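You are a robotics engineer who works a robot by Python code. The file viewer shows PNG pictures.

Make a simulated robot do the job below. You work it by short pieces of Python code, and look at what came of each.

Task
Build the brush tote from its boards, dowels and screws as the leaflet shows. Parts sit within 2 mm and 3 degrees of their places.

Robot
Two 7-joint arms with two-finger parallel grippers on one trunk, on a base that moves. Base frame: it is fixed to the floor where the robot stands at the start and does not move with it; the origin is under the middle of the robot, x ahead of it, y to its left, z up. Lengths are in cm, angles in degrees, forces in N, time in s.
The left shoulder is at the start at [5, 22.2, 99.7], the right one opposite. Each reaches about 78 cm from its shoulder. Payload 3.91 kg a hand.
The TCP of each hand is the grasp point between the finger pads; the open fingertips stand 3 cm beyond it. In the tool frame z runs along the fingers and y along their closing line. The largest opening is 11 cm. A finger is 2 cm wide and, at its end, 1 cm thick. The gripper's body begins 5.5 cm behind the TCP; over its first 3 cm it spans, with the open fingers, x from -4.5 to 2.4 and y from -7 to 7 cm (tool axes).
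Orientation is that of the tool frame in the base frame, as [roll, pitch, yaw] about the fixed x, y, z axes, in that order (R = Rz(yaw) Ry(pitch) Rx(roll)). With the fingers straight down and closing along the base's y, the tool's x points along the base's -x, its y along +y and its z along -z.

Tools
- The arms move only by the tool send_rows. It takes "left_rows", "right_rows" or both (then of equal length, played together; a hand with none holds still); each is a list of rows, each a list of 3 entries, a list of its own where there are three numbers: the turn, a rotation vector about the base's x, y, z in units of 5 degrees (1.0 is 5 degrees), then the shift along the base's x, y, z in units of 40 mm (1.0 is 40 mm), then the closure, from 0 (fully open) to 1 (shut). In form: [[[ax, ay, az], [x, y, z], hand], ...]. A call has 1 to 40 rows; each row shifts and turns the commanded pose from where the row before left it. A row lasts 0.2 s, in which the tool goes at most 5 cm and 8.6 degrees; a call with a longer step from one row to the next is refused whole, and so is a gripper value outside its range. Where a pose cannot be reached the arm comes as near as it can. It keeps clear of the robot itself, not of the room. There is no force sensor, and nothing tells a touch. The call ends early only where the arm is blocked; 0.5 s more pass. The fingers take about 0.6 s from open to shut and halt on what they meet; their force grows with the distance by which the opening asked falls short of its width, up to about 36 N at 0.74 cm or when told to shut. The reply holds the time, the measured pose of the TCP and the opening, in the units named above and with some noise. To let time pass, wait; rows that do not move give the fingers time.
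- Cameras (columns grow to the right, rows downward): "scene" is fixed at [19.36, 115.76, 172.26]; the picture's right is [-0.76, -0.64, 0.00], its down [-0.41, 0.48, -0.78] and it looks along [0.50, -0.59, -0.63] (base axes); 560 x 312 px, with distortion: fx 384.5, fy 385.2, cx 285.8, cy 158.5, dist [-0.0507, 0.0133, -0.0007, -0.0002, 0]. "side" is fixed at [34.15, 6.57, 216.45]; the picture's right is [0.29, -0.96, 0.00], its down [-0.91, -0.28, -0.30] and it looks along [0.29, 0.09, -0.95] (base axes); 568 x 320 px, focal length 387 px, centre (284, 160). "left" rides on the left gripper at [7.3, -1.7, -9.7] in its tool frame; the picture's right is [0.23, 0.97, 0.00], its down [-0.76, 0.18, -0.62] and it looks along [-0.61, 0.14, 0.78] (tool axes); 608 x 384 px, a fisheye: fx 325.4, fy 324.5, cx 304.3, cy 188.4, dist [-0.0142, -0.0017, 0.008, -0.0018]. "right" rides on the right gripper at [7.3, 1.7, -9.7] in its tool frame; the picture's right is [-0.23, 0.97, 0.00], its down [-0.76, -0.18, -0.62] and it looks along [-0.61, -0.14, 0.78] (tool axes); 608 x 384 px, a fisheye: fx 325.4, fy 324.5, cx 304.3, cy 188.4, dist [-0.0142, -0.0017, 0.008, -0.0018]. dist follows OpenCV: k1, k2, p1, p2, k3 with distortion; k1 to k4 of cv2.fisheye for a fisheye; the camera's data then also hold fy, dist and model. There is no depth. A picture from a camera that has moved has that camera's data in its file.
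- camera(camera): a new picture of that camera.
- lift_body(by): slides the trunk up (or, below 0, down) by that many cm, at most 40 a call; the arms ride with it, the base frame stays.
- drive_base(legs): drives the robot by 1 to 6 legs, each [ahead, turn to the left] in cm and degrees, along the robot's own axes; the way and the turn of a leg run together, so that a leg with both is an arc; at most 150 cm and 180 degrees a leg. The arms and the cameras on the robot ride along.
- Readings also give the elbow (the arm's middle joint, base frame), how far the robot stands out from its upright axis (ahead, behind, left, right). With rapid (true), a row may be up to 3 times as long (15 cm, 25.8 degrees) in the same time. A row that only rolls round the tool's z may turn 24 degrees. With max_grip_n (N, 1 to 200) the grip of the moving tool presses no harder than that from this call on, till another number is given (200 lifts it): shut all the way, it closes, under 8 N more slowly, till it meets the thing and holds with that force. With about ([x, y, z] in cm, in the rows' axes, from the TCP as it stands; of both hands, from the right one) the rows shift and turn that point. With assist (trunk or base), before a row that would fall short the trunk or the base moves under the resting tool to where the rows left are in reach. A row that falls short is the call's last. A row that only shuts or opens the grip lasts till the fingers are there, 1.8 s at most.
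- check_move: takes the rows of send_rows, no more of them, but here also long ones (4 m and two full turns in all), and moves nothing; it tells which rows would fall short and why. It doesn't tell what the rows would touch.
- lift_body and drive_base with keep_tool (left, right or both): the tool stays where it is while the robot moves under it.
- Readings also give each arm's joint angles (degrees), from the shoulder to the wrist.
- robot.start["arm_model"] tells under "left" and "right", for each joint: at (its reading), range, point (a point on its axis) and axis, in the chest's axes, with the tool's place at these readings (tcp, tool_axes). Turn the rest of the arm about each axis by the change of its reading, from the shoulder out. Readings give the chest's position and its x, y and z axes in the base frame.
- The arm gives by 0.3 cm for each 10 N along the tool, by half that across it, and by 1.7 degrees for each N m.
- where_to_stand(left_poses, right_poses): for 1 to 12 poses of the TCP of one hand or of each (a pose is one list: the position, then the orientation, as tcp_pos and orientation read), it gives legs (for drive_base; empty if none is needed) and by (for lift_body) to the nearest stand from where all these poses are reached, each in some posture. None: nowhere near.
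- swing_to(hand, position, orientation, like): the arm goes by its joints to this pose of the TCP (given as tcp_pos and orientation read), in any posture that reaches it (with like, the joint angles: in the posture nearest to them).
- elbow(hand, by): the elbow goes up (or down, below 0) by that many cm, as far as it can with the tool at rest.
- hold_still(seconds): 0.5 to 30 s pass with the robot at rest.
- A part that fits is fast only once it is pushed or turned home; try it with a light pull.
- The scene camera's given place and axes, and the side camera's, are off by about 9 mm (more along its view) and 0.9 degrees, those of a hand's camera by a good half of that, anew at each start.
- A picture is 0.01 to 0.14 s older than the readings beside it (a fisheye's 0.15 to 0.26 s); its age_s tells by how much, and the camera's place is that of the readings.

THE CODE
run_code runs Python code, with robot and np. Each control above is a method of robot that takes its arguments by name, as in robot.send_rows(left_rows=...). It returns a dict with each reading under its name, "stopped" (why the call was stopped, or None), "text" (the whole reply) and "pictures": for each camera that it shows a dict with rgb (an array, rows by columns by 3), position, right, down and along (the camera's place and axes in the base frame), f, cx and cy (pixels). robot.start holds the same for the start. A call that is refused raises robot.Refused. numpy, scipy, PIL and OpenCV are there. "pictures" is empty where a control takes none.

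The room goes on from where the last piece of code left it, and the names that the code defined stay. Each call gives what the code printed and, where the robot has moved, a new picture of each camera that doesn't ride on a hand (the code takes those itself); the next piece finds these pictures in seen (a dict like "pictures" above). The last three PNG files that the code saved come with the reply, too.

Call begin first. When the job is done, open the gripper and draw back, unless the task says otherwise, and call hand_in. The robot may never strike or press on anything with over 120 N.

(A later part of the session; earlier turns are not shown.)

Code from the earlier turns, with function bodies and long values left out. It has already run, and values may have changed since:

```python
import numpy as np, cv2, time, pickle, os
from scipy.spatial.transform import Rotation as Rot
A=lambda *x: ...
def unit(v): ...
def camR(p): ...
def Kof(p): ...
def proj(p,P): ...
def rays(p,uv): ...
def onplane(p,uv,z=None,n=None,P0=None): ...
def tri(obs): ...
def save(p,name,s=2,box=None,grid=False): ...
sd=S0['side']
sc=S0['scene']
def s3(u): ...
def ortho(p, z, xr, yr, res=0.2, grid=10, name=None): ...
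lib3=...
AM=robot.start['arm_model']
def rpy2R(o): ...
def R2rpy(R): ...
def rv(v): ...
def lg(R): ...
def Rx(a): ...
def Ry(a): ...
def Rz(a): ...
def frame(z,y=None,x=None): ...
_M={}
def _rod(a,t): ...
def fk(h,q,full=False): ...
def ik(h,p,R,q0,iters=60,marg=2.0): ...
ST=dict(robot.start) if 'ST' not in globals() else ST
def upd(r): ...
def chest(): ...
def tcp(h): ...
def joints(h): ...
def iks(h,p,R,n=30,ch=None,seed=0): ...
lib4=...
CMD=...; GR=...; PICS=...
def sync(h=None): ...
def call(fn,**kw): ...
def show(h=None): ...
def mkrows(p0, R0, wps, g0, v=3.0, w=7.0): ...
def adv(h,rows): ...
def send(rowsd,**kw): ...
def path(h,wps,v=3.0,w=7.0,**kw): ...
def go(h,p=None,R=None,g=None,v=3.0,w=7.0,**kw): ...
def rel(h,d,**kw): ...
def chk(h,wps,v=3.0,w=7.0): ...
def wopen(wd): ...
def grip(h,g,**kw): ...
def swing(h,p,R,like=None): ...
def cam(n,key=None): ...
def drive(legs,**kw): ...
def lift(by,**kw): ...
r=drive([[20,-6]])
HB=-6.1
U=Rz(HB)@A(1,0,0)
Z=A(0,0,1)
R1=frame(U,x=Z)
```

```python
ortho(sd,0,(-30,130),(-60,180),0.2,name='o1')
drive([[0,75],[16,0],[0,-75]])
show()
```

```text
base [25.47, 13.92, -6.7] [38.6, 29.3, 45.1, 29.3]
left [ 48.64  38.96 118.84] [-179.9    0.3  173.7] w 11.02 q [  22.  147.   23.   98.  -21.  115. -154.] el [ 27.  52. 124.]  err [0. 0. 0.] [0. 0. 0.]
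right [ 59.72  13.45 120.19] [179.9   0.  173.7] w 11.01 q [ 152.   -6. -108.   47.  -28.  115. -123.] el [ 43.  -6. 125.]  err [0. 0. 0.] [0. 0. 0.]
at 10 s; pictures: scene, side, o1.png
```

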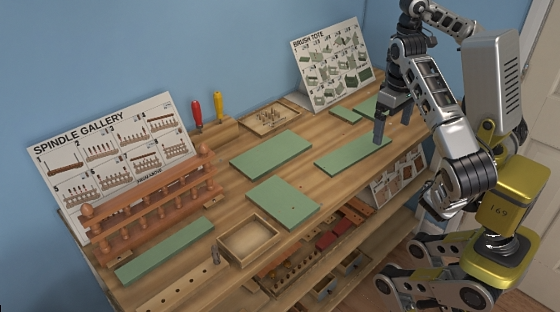

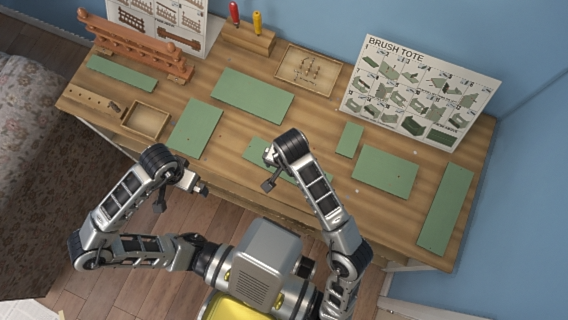

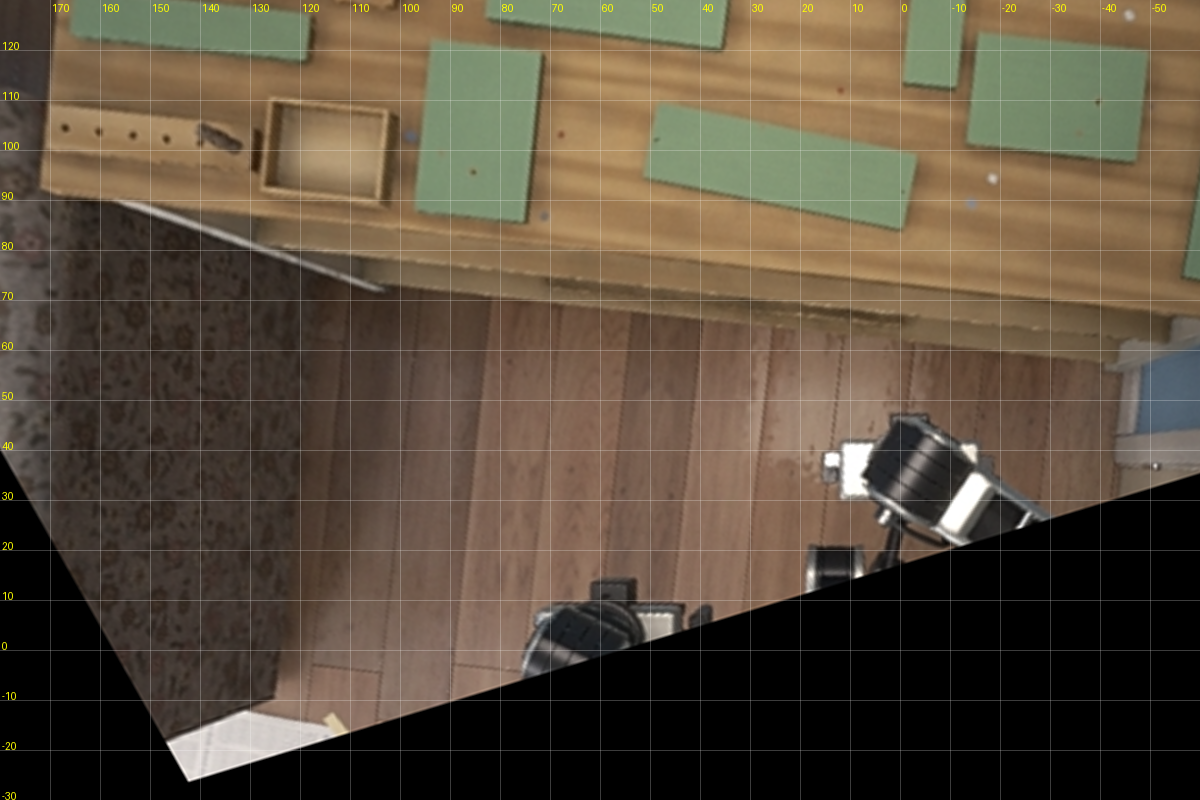

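```python
lib5=r'''
CAMT={'left':dict(pos=A(7.3,-1.7,-9.7),right=A(.23,.97,0),down=A(-.76,.18,-.62),along=A(-.61,.14,.78)),
      'right':dict(pos=A(7.3,1.7,-9.7),right=A(-.23,.97,0),down=A(-.76,-.18,-.62),along=A(-.61,-.14,.78))}
def lookpos(h,R,target,dist,ang=24):
    # TCP position so that target lies at dist from camera, at ang deg from tool z (toward -x), in line with the jaw centre
    c=CAMT[h]['pos']; d=unit([-np.sin(np.radians(ang)),-c[1]/16,np.cos(np.radians(ang))])
    return A(target)-R@(c+d*dist)
def Rtilt(t,yaw=0):
    # fingers down, tilted forward by t deg, yaw about z (bench frame)
    return Rz(HB+yaw)@Ry(-t)@rpy2R([180,0,180])
def flip(p): return np.ascontiguousarray(p['rgb'][::-1,::-1])
'''
open('lib5.py','w').write(lib5); exec(lib5)
LF=dict(TL=A(112.5,3.36,113.05),TR=A(108.43,-39.01,112.77),BR=A(93.28,-37.5,86.66),BL=A(97.75,4.85,86.39))
LC=sum(LF.values())/4
R=Rtilt(35,-10); p=lookpos('right',R,LC,38); print(p)
print(chk('right',[(p,R,None)]))
go('right',p,R); show('right')
P=cam('right','lf0'); save(flip(P),'a',3)
```

```text
[ 83.6   -9.07 115.42]
every row is in reach
right [ 83.44  -8.98 115.4 ] [-179.9   34.7  164.1] w 11.01 q [ 138.   12. -123.   48.  -65.   81. -142.] el [ 48. -15. 121.]  err [-0.16  0.09 -0.02] [0.   0.31 0.14]
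at 13 s; pictures: scene, side, a.png
```

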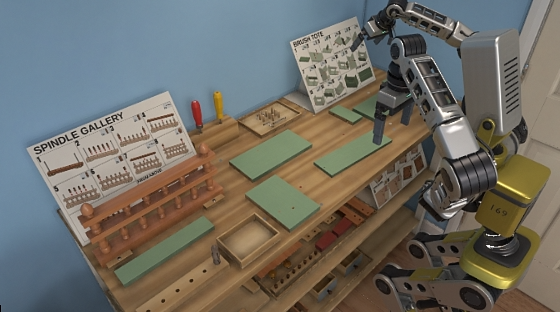

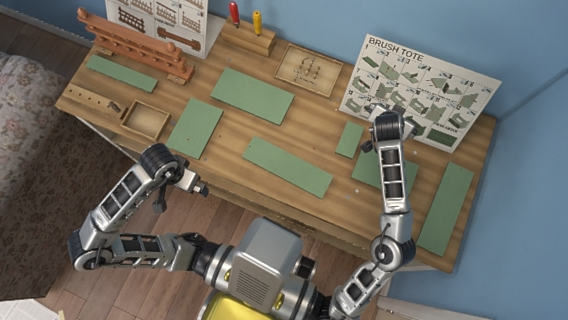

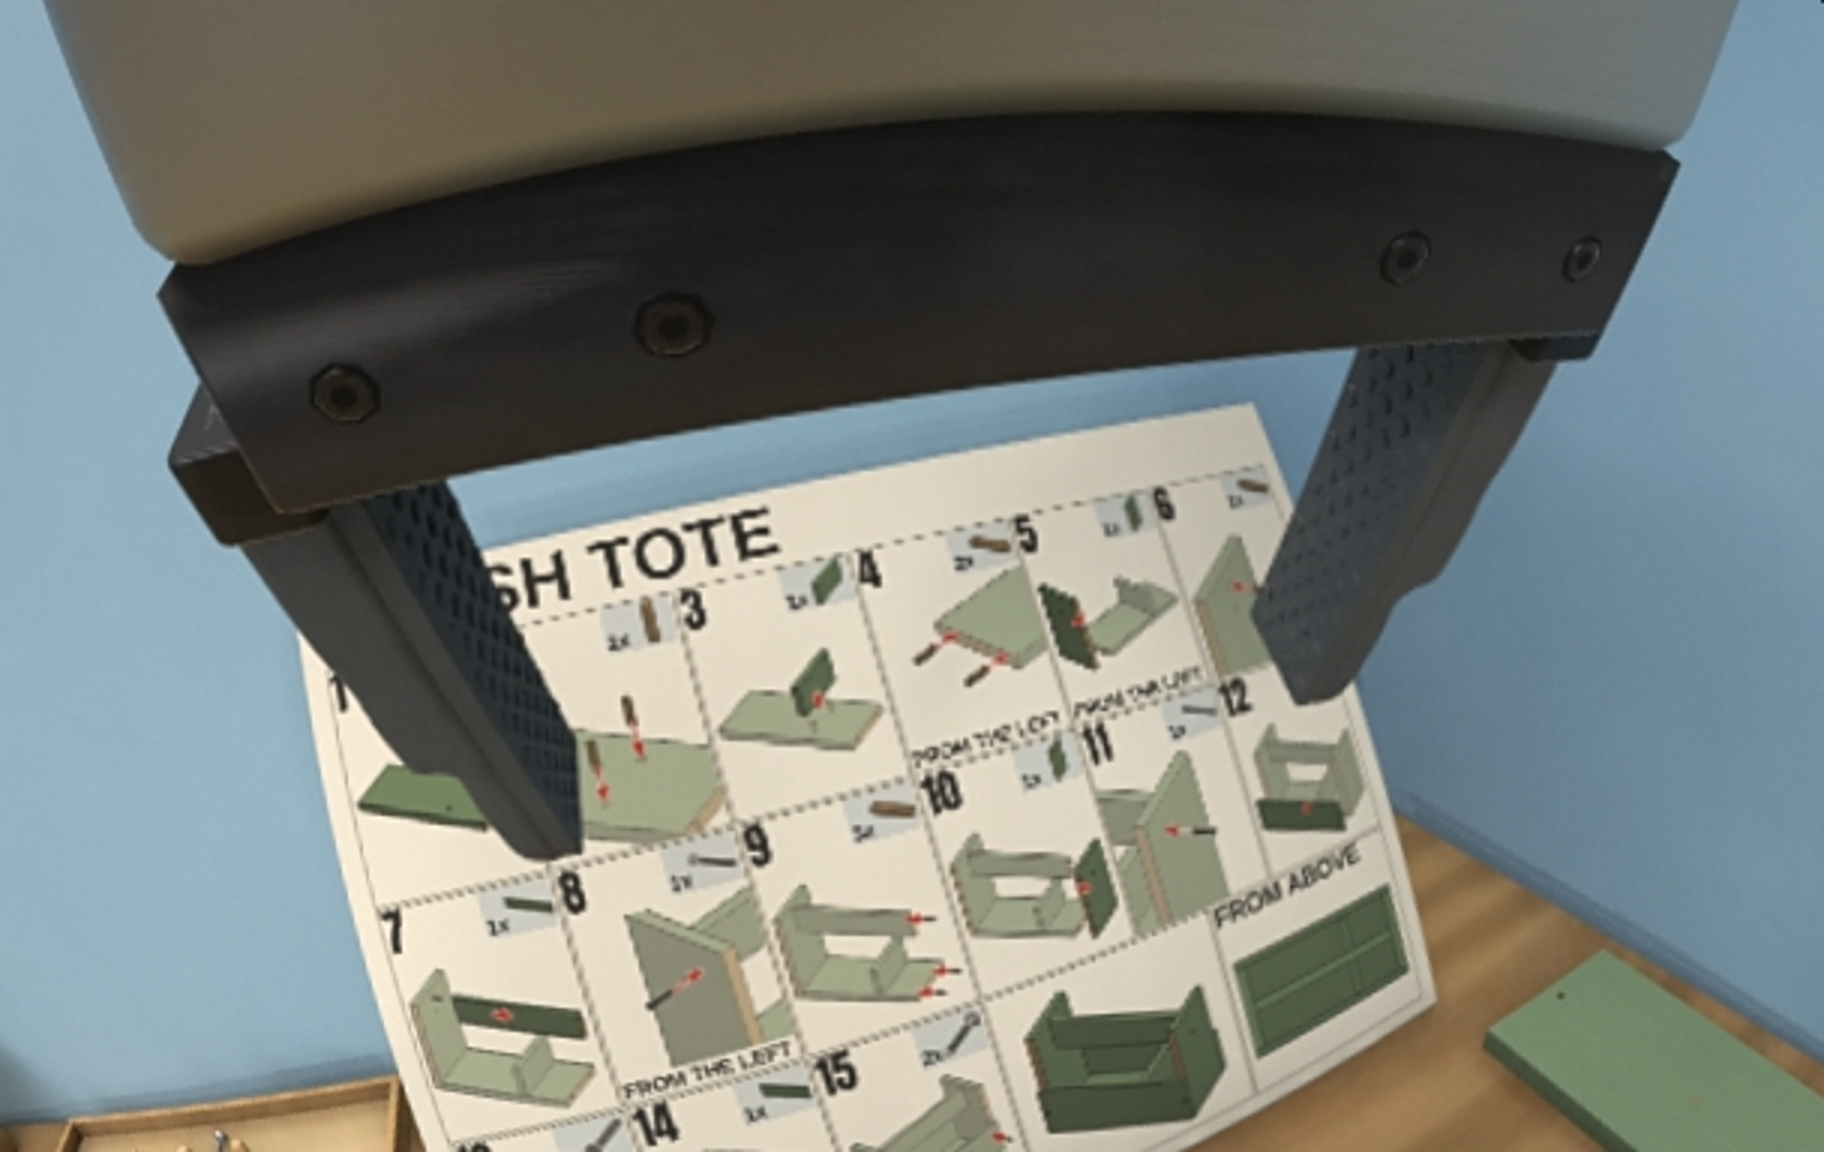

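```python
lift(12); show(); print(ST['stands out'])
def wts(l=None,r=None):
    kw={}
    if l: kw['left_poses']=[[*map(float,p),*map(float,R2rpy(R))] for p,R in l]
    if r: kw['right_poses']=[[*map(float,p),*map(float,R2rpy(R))] for p,R in r]
    return robot.where_to_stand(**kw)['text']
print(wts(r=[((110,20,92),Rtilt(0))]))
print(wts(r=[((110,20,92),Rtilt(45))]))
print(wts(r=[((110,20,92),Rtilt(60))]))
print(wts(l=[((115,45,102),Rtilt(90))]))
print(wts(r=[((100,20,92),Rtilt(0))]))
print(wts(r=[((95,20,92),Rtilt(0))]))
```

```text
chest [25.42, 13.88, 111.62] [-35.9, 12.4]
left [ 48.71  38.95 130.83] [-179.9    0.3  173.7] w 11.02 q [  22.  147.   23.   98.  -21.  115. -154.] el [ 27.  52. 136.]  err [0. 0. 0.] [0. 0. 0.]
right [ 83.42  -9.06 127.38] [-179.9   34.7  164.1] w 11.01 q [ 138.   12. -123.   49.  -65.   80. -142.] el [ 48. -16. 133.]  err [0. 0. 0.] [0. 0. 0.]
[63.7, 29.3, 45.1, 34.3]
legs: None
by: None
legs: [[0.0, -90.0], [-15.0, 0.0], [0.0, 150.0]]
by: 0.0
legs: [[0.0, -90.0], [-15.0, 0.0], [0.0, 150.0]]
by: 0.0
code9:11: UserWarning: Gimbal lock detected. Setting third angle to zero since it is not possible to uniquely determine all angles.
  print(wts(l=[((115,45,102),Rtilt(90))]))
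legs: [[0.0, -90.0], [-22.5, 0.0], [0.0, 30.0]]
by: 0.0
legs: [[0.0, -90.0], [-15.0, 0.0], [0.0, 150.0]]
by: 0.0
legs: [[0.0, -90.0], [-15.0, 0.0], [0.0, 150.0]]
by: 0.0
at 15 s; pictures: scene, side
```

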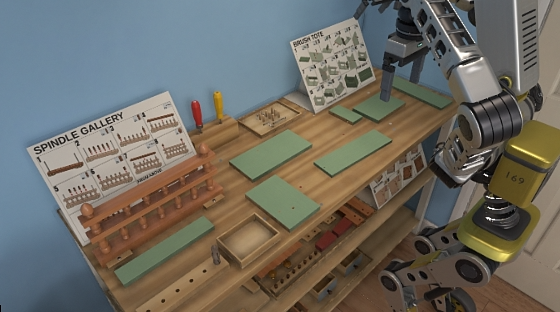

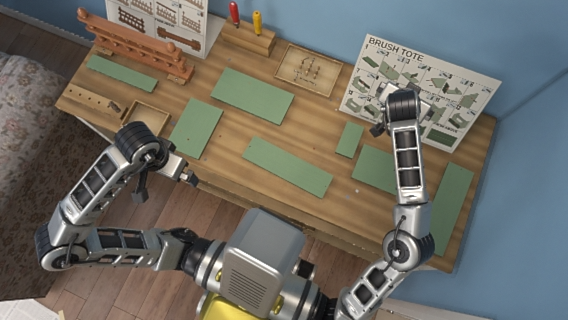

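```python
import warnings; warnings.filterwarnings('ignore')
# refine leaflet corners with hand picture
def f3(u): u=s3(u); return A(607-u[0],383-u[1])
for k,u in [('TR',(1253,402)),('BR',(1437,1002))]:
    print(k,LF[k],proj(P,LF[k]),f3(u))
ex=unit(LF['TR']-LF['TL']+LF['BR']-LF['BL']); ey=LF['BL']-LF['TL']+LF['BR']-LF['TR']; ey=unit(ey-ex*(ey@ex)); LN=np.cross(ey,ex); print(ex,ey,LN)
def lfp(a,b): return LC+ex*a+ey*b
plan=[]
for b,t in [(-7.5,58),(1,52),(9.5,45)]:
    for a in [-17,-10.5,-3.5,3.5,10.5,17]:
        best=None
        for yaw in ([0,-8,-16,-24,-32]):
            R=Rtilt(t,yaw); p=lookpos('right',R,lfp(a,b),19.5,22)
            tips=[p+R@A(sx,sy,3) for sx in(-1,1) for sy in(-6.5,6.5)]
            cl=min((q-LC)@LN for q in tips); zmin=min(q[2] for q in tips)
            s=iks('right',p,R,4)
            if s and s[0][0]>6: best=(yaw,p,R,cl,zmin,s[0][1]); break
        print(a,b,None if best is None else (best[0],best[1],round(best[3],1),round(best[4],1),best[5].round(0)))
```

```text
TR [108.43 -39.01 112.77] [[199.2  252.74]] [189.67 249.33]
BR [ 93.28 -37.5   86.66] [[136.33  61.92]] [128.33  49.33]
[-0.1  -0.99 -0.  ] [-0.49  0.05 -0.87] [-0.86  0.09  0.49]
-17 -7.5 None
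-10.5 -7.5 (0, array([100.81,  -5.9 , 110.65]), np.float64(5.2), np.float64(108.2), array([ 93.,   1., -62.,  28.,  40., -53.,  30.]))
-3.5 -7.5 (0, array([100.11, -12.86, 110.65]), np.float64(5.2), np.float64(108.2), array([ 110.,   10., -127.,   36.,  -80.,   35., -147.]))
3.5 -7.5 (0, array([ 99.41, -19.83, 110.65]), np.float64(5.2), np.float64(108.2), array([ 109.,   18., -123.,   36.,  -76.,   34., -158.]))
10.5 -7.5 (-8, array([ 98.93, -25.84, 110.65]), np.float64(4.3), np.float64(108.2), array([ 108.,   19., -125.,   30.,  -77.,   35., -156.]))
17 -7.5 None
-17 1 (0, array([ 97.78,   0.94, 103.98]), np.float64(5.0), np.float64(101.3), array([  84.,   -1.,  -59.,   41., -150.,   62., -140.]))
-10.5 1 (0, array([ 97.12,  -5.53, 103.98]), np.float64(5.0), np.float64(101.3), array([  80.,    9.,  -54.,   50., -150.,   64., -145.]))
-3.5 1 (0, array([ 96.42, -12.49, 103.97]), np.float64(5.0), np.float64(101.3), array([  77.,   17.,  -48.,   55., -147.,   64., -152.]))
3.5 1 (0, array([ 95.72, -19.46, 103.97]), np.float64(5.0), np.float64(101.3), array([ 112.,   24., -132.,   55.,  -84.,   31., -142.]))
10.5 1 (0, array([ 95.02, -26.42, 103.97]), np.float64(5.0), np.float64(101.3), array([ 109.,   31., -127.,   50.,  -77.,   31., -159.]))
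17 1 (-8, array([ 94.57, -32.01, 103.97]), np.float64(4.2), np.float64(101.3), array([ 108.,   32., -128.,   44.,  -77.,   32., -157.]))
-17 9.5 (0, array([94.26,  1.29, 97.34]), np.float64(4.8), np.float64(94.5), array([ 109.,   -1., -136.,   53.,  -87.,   38., -116.]))
-10.5 9.5 (0, array([93.61, -5.18, 97.34]), np.float64(4.8), np.float64(94.5), array([ 111.,    8., -138.,   61.,  -90.,   35., -117.]))
-3.5 9.5 (0, array([ 92.91, -12.14,  97.34]), np.float64(4.8), np.float64(94.5), array([  66.,   18.,  -43.,   64., -151.,   71., -152.]))
3.5 9.5 (0, array([ 92.2 , -19.11,  97.34]), np.float64(4.8), np.float64(94.5), array([  66.,   26.,  -41.,   64., -145.,   69., -159.]))
10.5 9.5 (0, array([ 91.5 , -26.07,  97.34]), np.float64(4.8), np.float64(94.5), array([ 109.,   35., -132.,   60.,  -81.,   30., -151.]))
17 9.5 (-8, array([ 91.04, -31.75,  97.34]), np.float64(3.9), np.float64(94.5), array([ 108.,   36., -133.,   55.,  -80.,   32., -150.]))
at 15 s; pictures: none, as the robot has not moved
```

```python
def rect(p,O,e1,e2,ar,br,res):
    a=np.arange(ar[0],ar[1],res); b=np.arange(br[0],br[1],res); Aa,Bb=np.meshgrid(a,b)
    Pp=O+Aa.reshape(-1,1)*e1+Bb.reshape(-1,1)*e2
    uv=proj(p,Pp).astype(np.float32).reshape(Aa.shape+(2,))
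    return cv2.remap(p['rgb'],uv[...,0],uv[...,1],cv2.INTER_CUBIC)
def lfshot(a,b,t,yaw=0,d=19.5):
    R=Rtilt(t,yaw); p=lookpos('right',R,lfp(a,b),d,22)
    go('right',p,R,v=2.5); robot.hold_still(seconds=0.5)
    P=cam('right','lf_%g_%g'%(a,b)); return rect(P,lfp(a,b),ex,ey,(-8,8),(-7,7),0.022)
R=Rtilt(58); go('right',lookpos('right',R,lfp(-12,-7.5),26,22),R)
ims=[lfshot(-13.5,-7.5,58,0),lfshot(-1,-7.5,58,0),lfshot(12,-7.5,58,-8)]
show('right')
for i,im in enumerate(ims): save(im,'l%d'%i,1.6)
```

```text
right [ 98.86 -27.46 110.8 ] [179.8  58.1 165.7] w 11.01 q [ 104.   22. -111.   28.  -87.   38. -159.] el [ 54. -21. 118.]  err [ 0.08 -0.13  0.15] [ 0.08 -0.12 -0.03]
at 22 s; pictures: scene, side, l0.png, l1.png, l2.png
```

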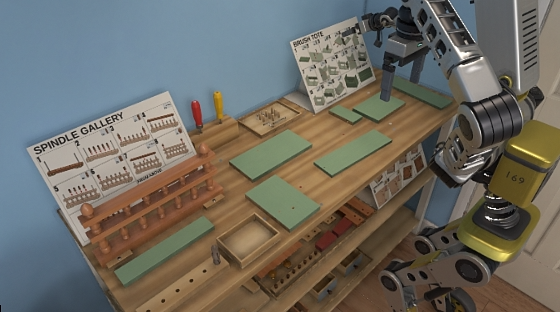

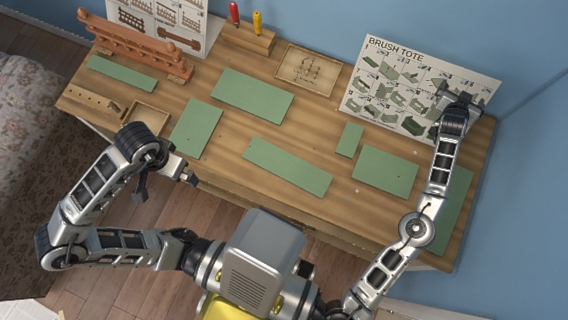

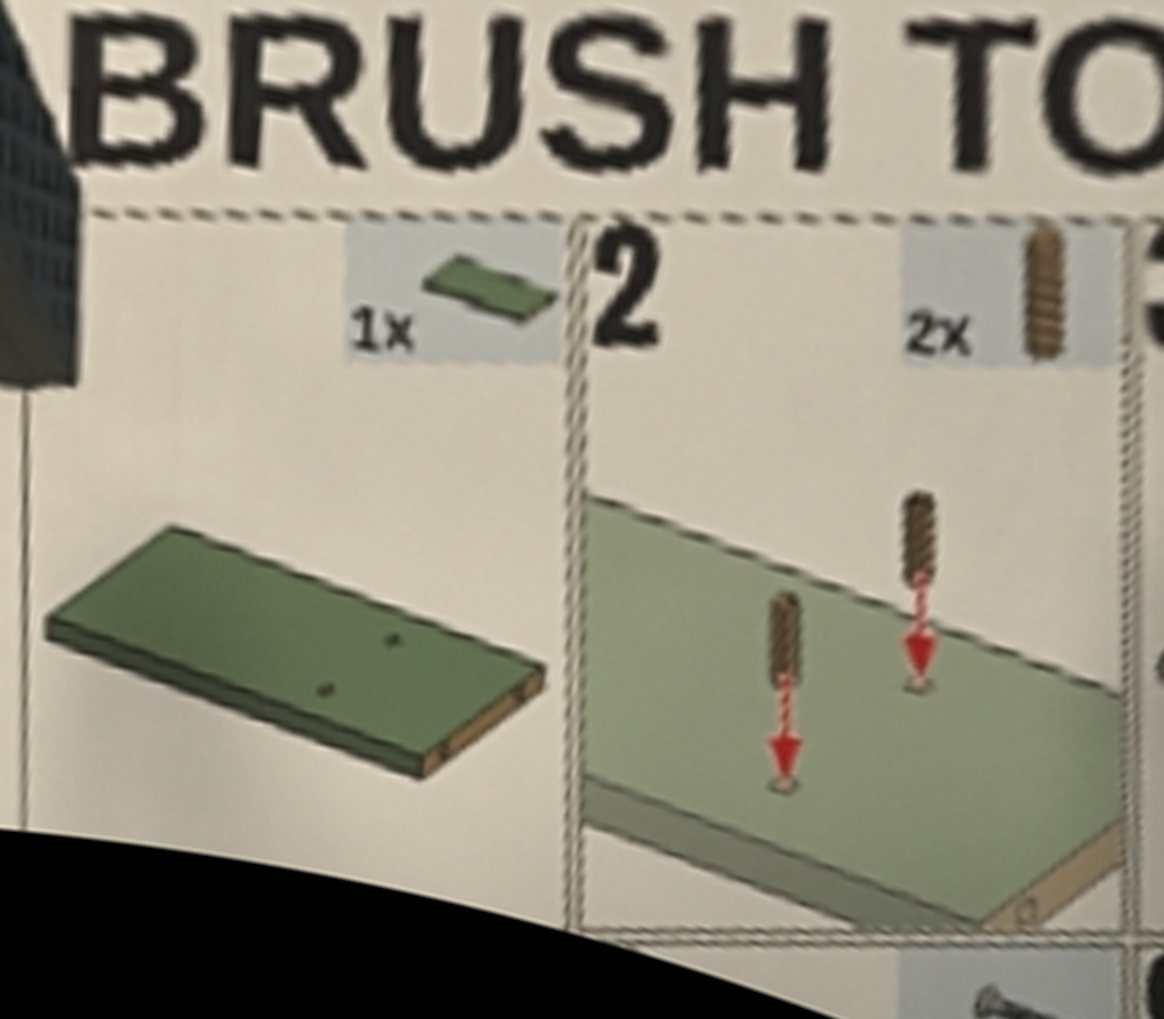

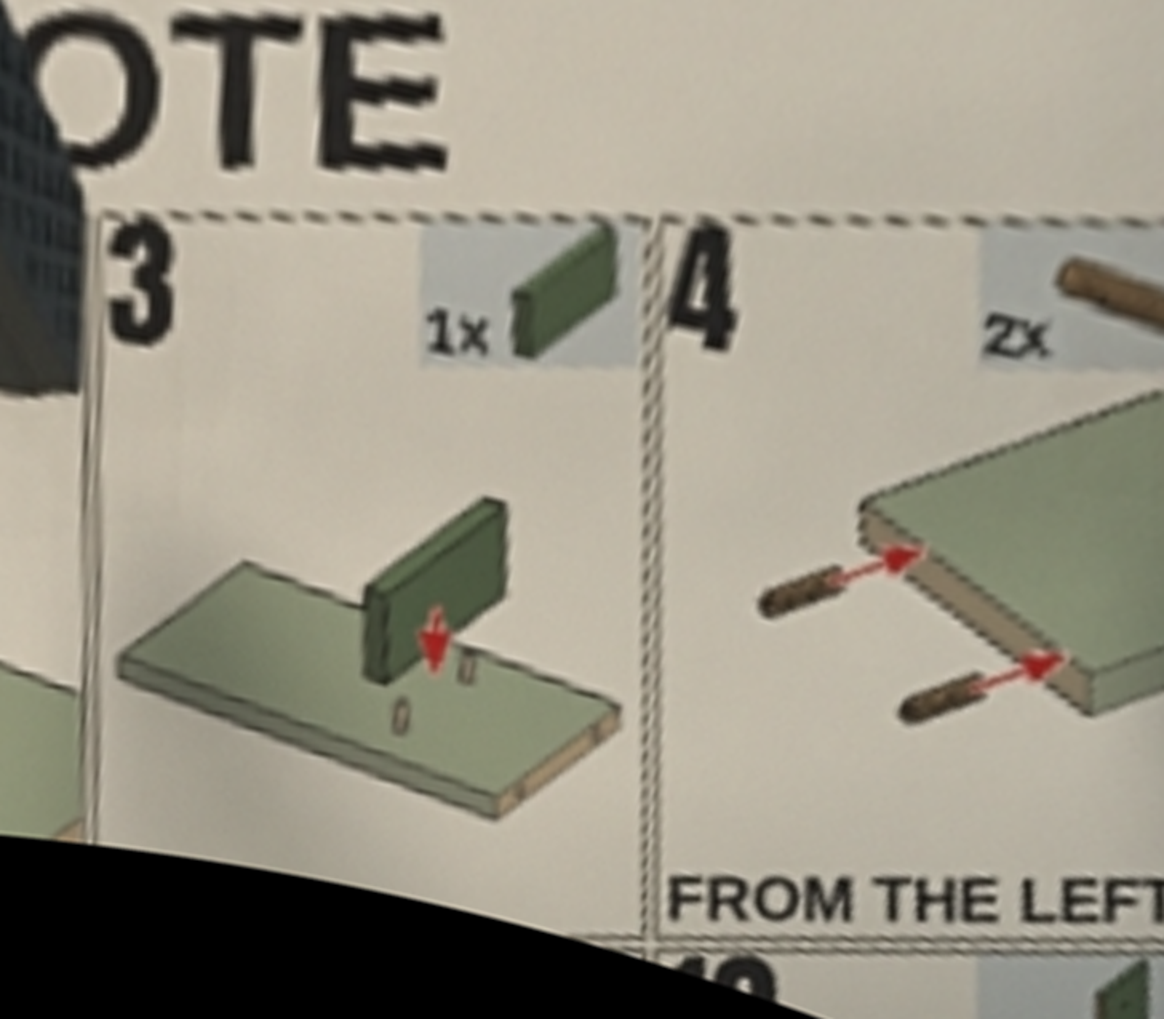

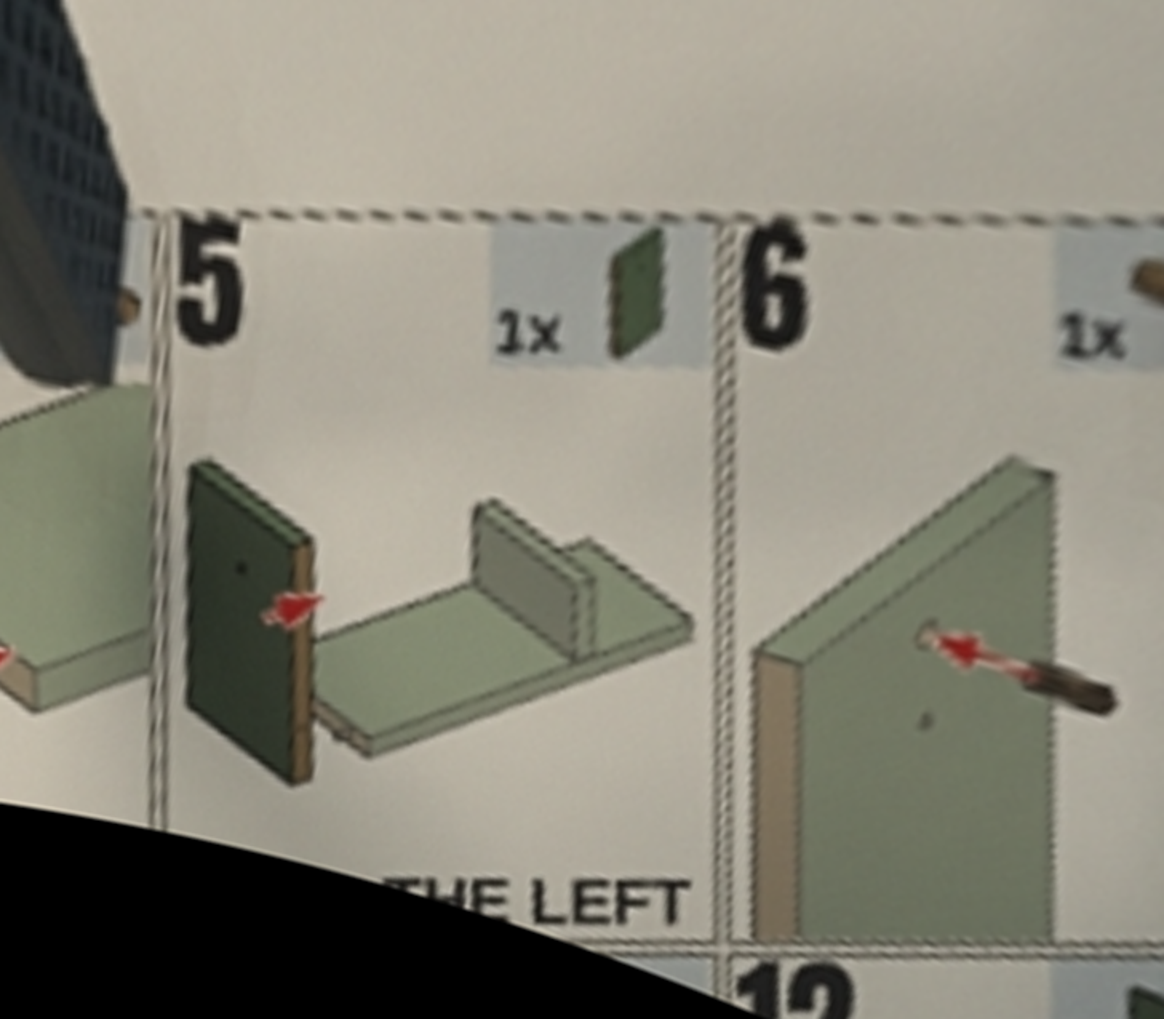

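```python
def lfshot(a,b,t,yaw=0,d=19.5):
    R=Rtilt(t,yaw); p=lookpos('right',R,lfp(a,b),d,22)
    go('right',p,R,v=2.5); robot.hold_still(seconds=0.5)
    P=cam('right','lf_%g_%g'%(a,b)); return rect(P,lfp(a,b),ex,ey,(-8.5,10.5),(-6,7),0.022)
ims=[lfshot(12,3,52,-8),lfshot(-1.5,3,52,0),lfshot(-14,3,52,0)]
show('right')
for i,im in enumerate(ims[::-1]): save(im,'l%d'%i,1.6)
```

```text
right [ 96.55  -1.98 102.32] [-179.9   52.4  173.6] w 11.01 q [ 106.    6. -121.   52. -105.   43. -117.] el [ 56. -14. 119.]  err [ 0.06 -0.03  0.08] [-0.1  -0.39 -0.38]
at 28 s; pictures: scene, side, l0.png, l1.png, l2.png
```

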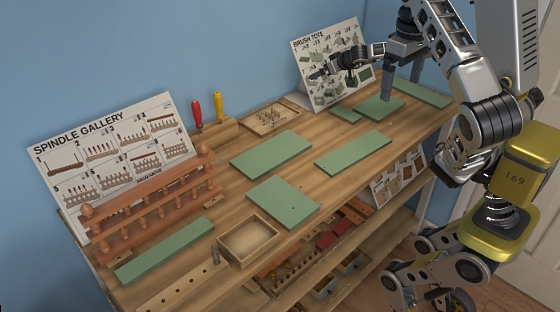

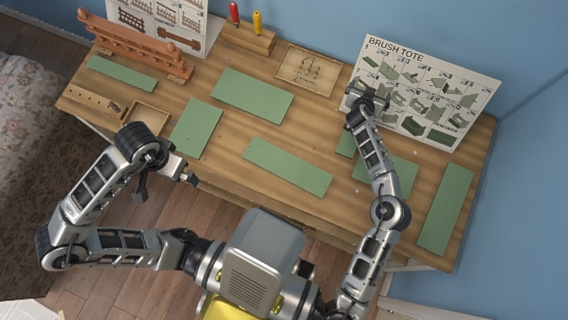

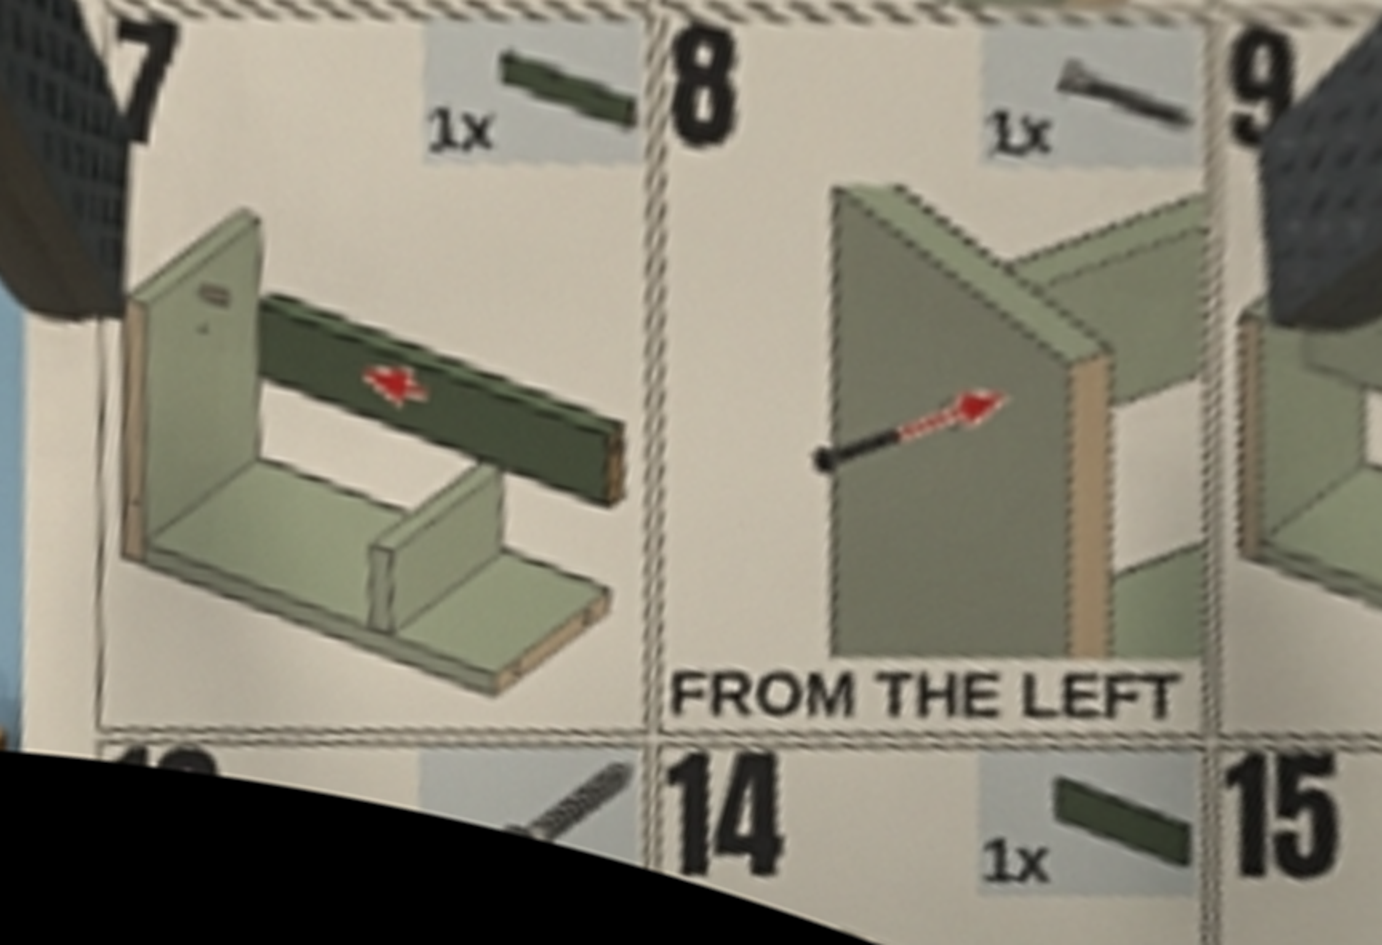

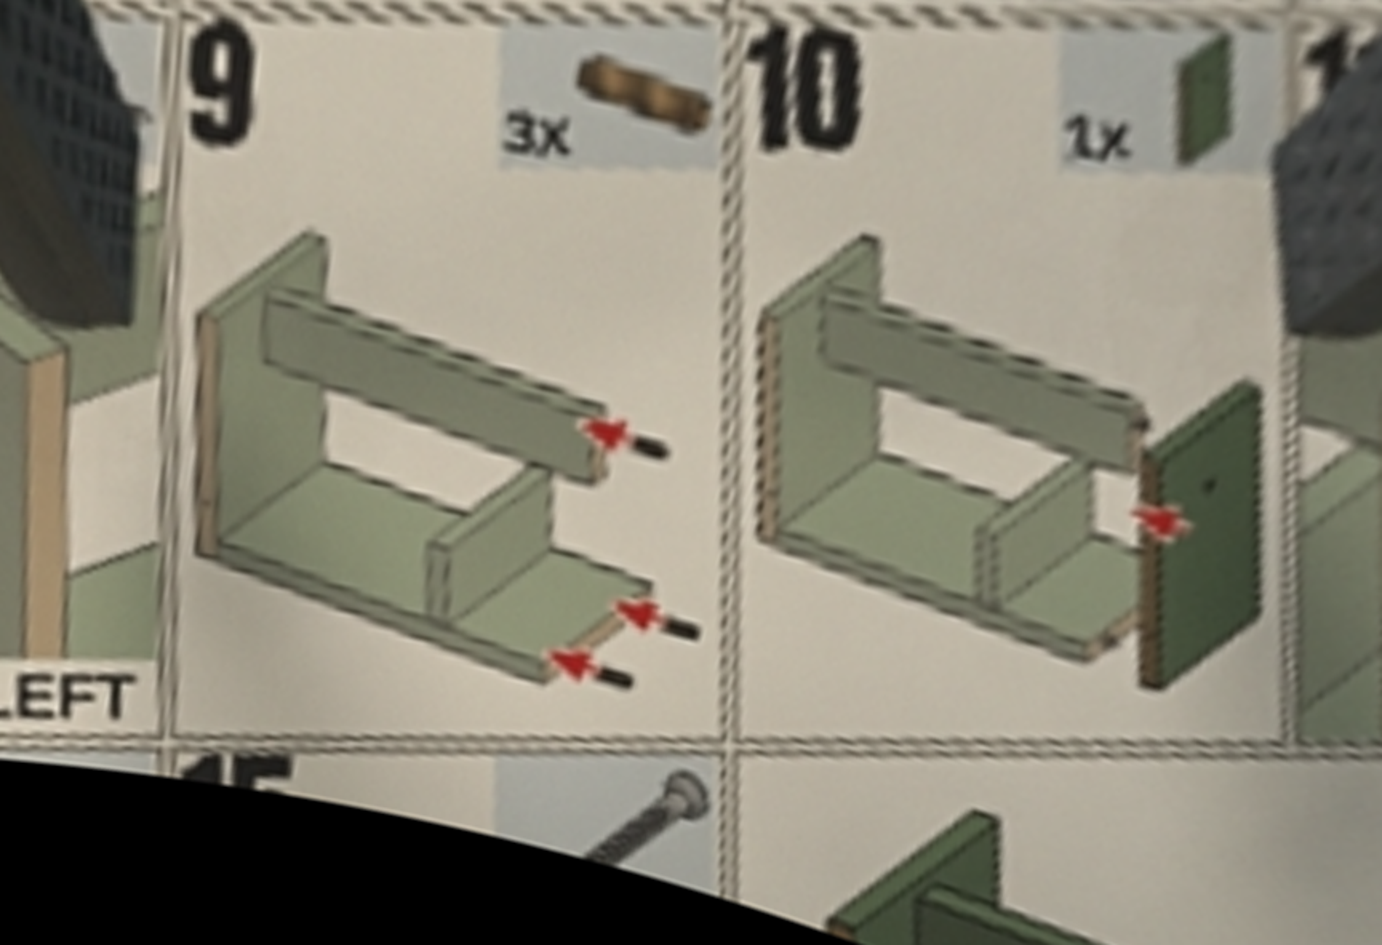

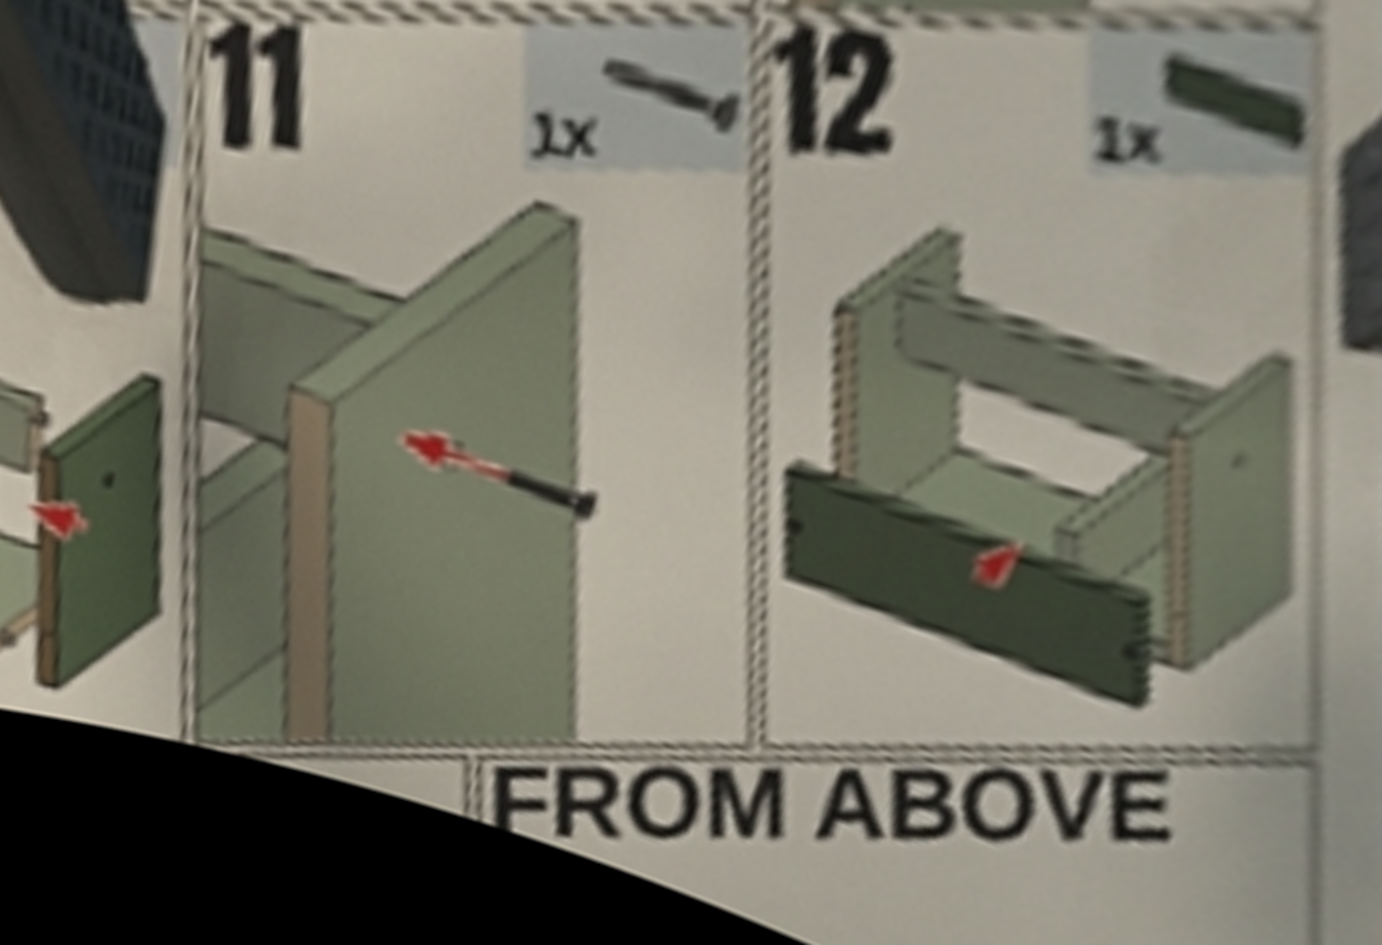

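```python
ims=[lfshot(-14,12,45,0),lfshot(-1.5,12,45,0),lfshot(12,12,45,-8)]
show('right')
for i,im in enumerate(ims): save(im,'l%d'%i,1.6)
```

```text
right [ 90.51 -26.57  95.3 ] [179.9  45.3 165.7] w 11.01 q [ 103.   38. -122.   65. -104.   37. -130.] el [ 50. -28. 116.]  err [0.2  0.08 0.13] [-0.01 -0.31 -0.13]
at 34 s; pictures: scene, side, l0.png, l1.png, l2.png
```

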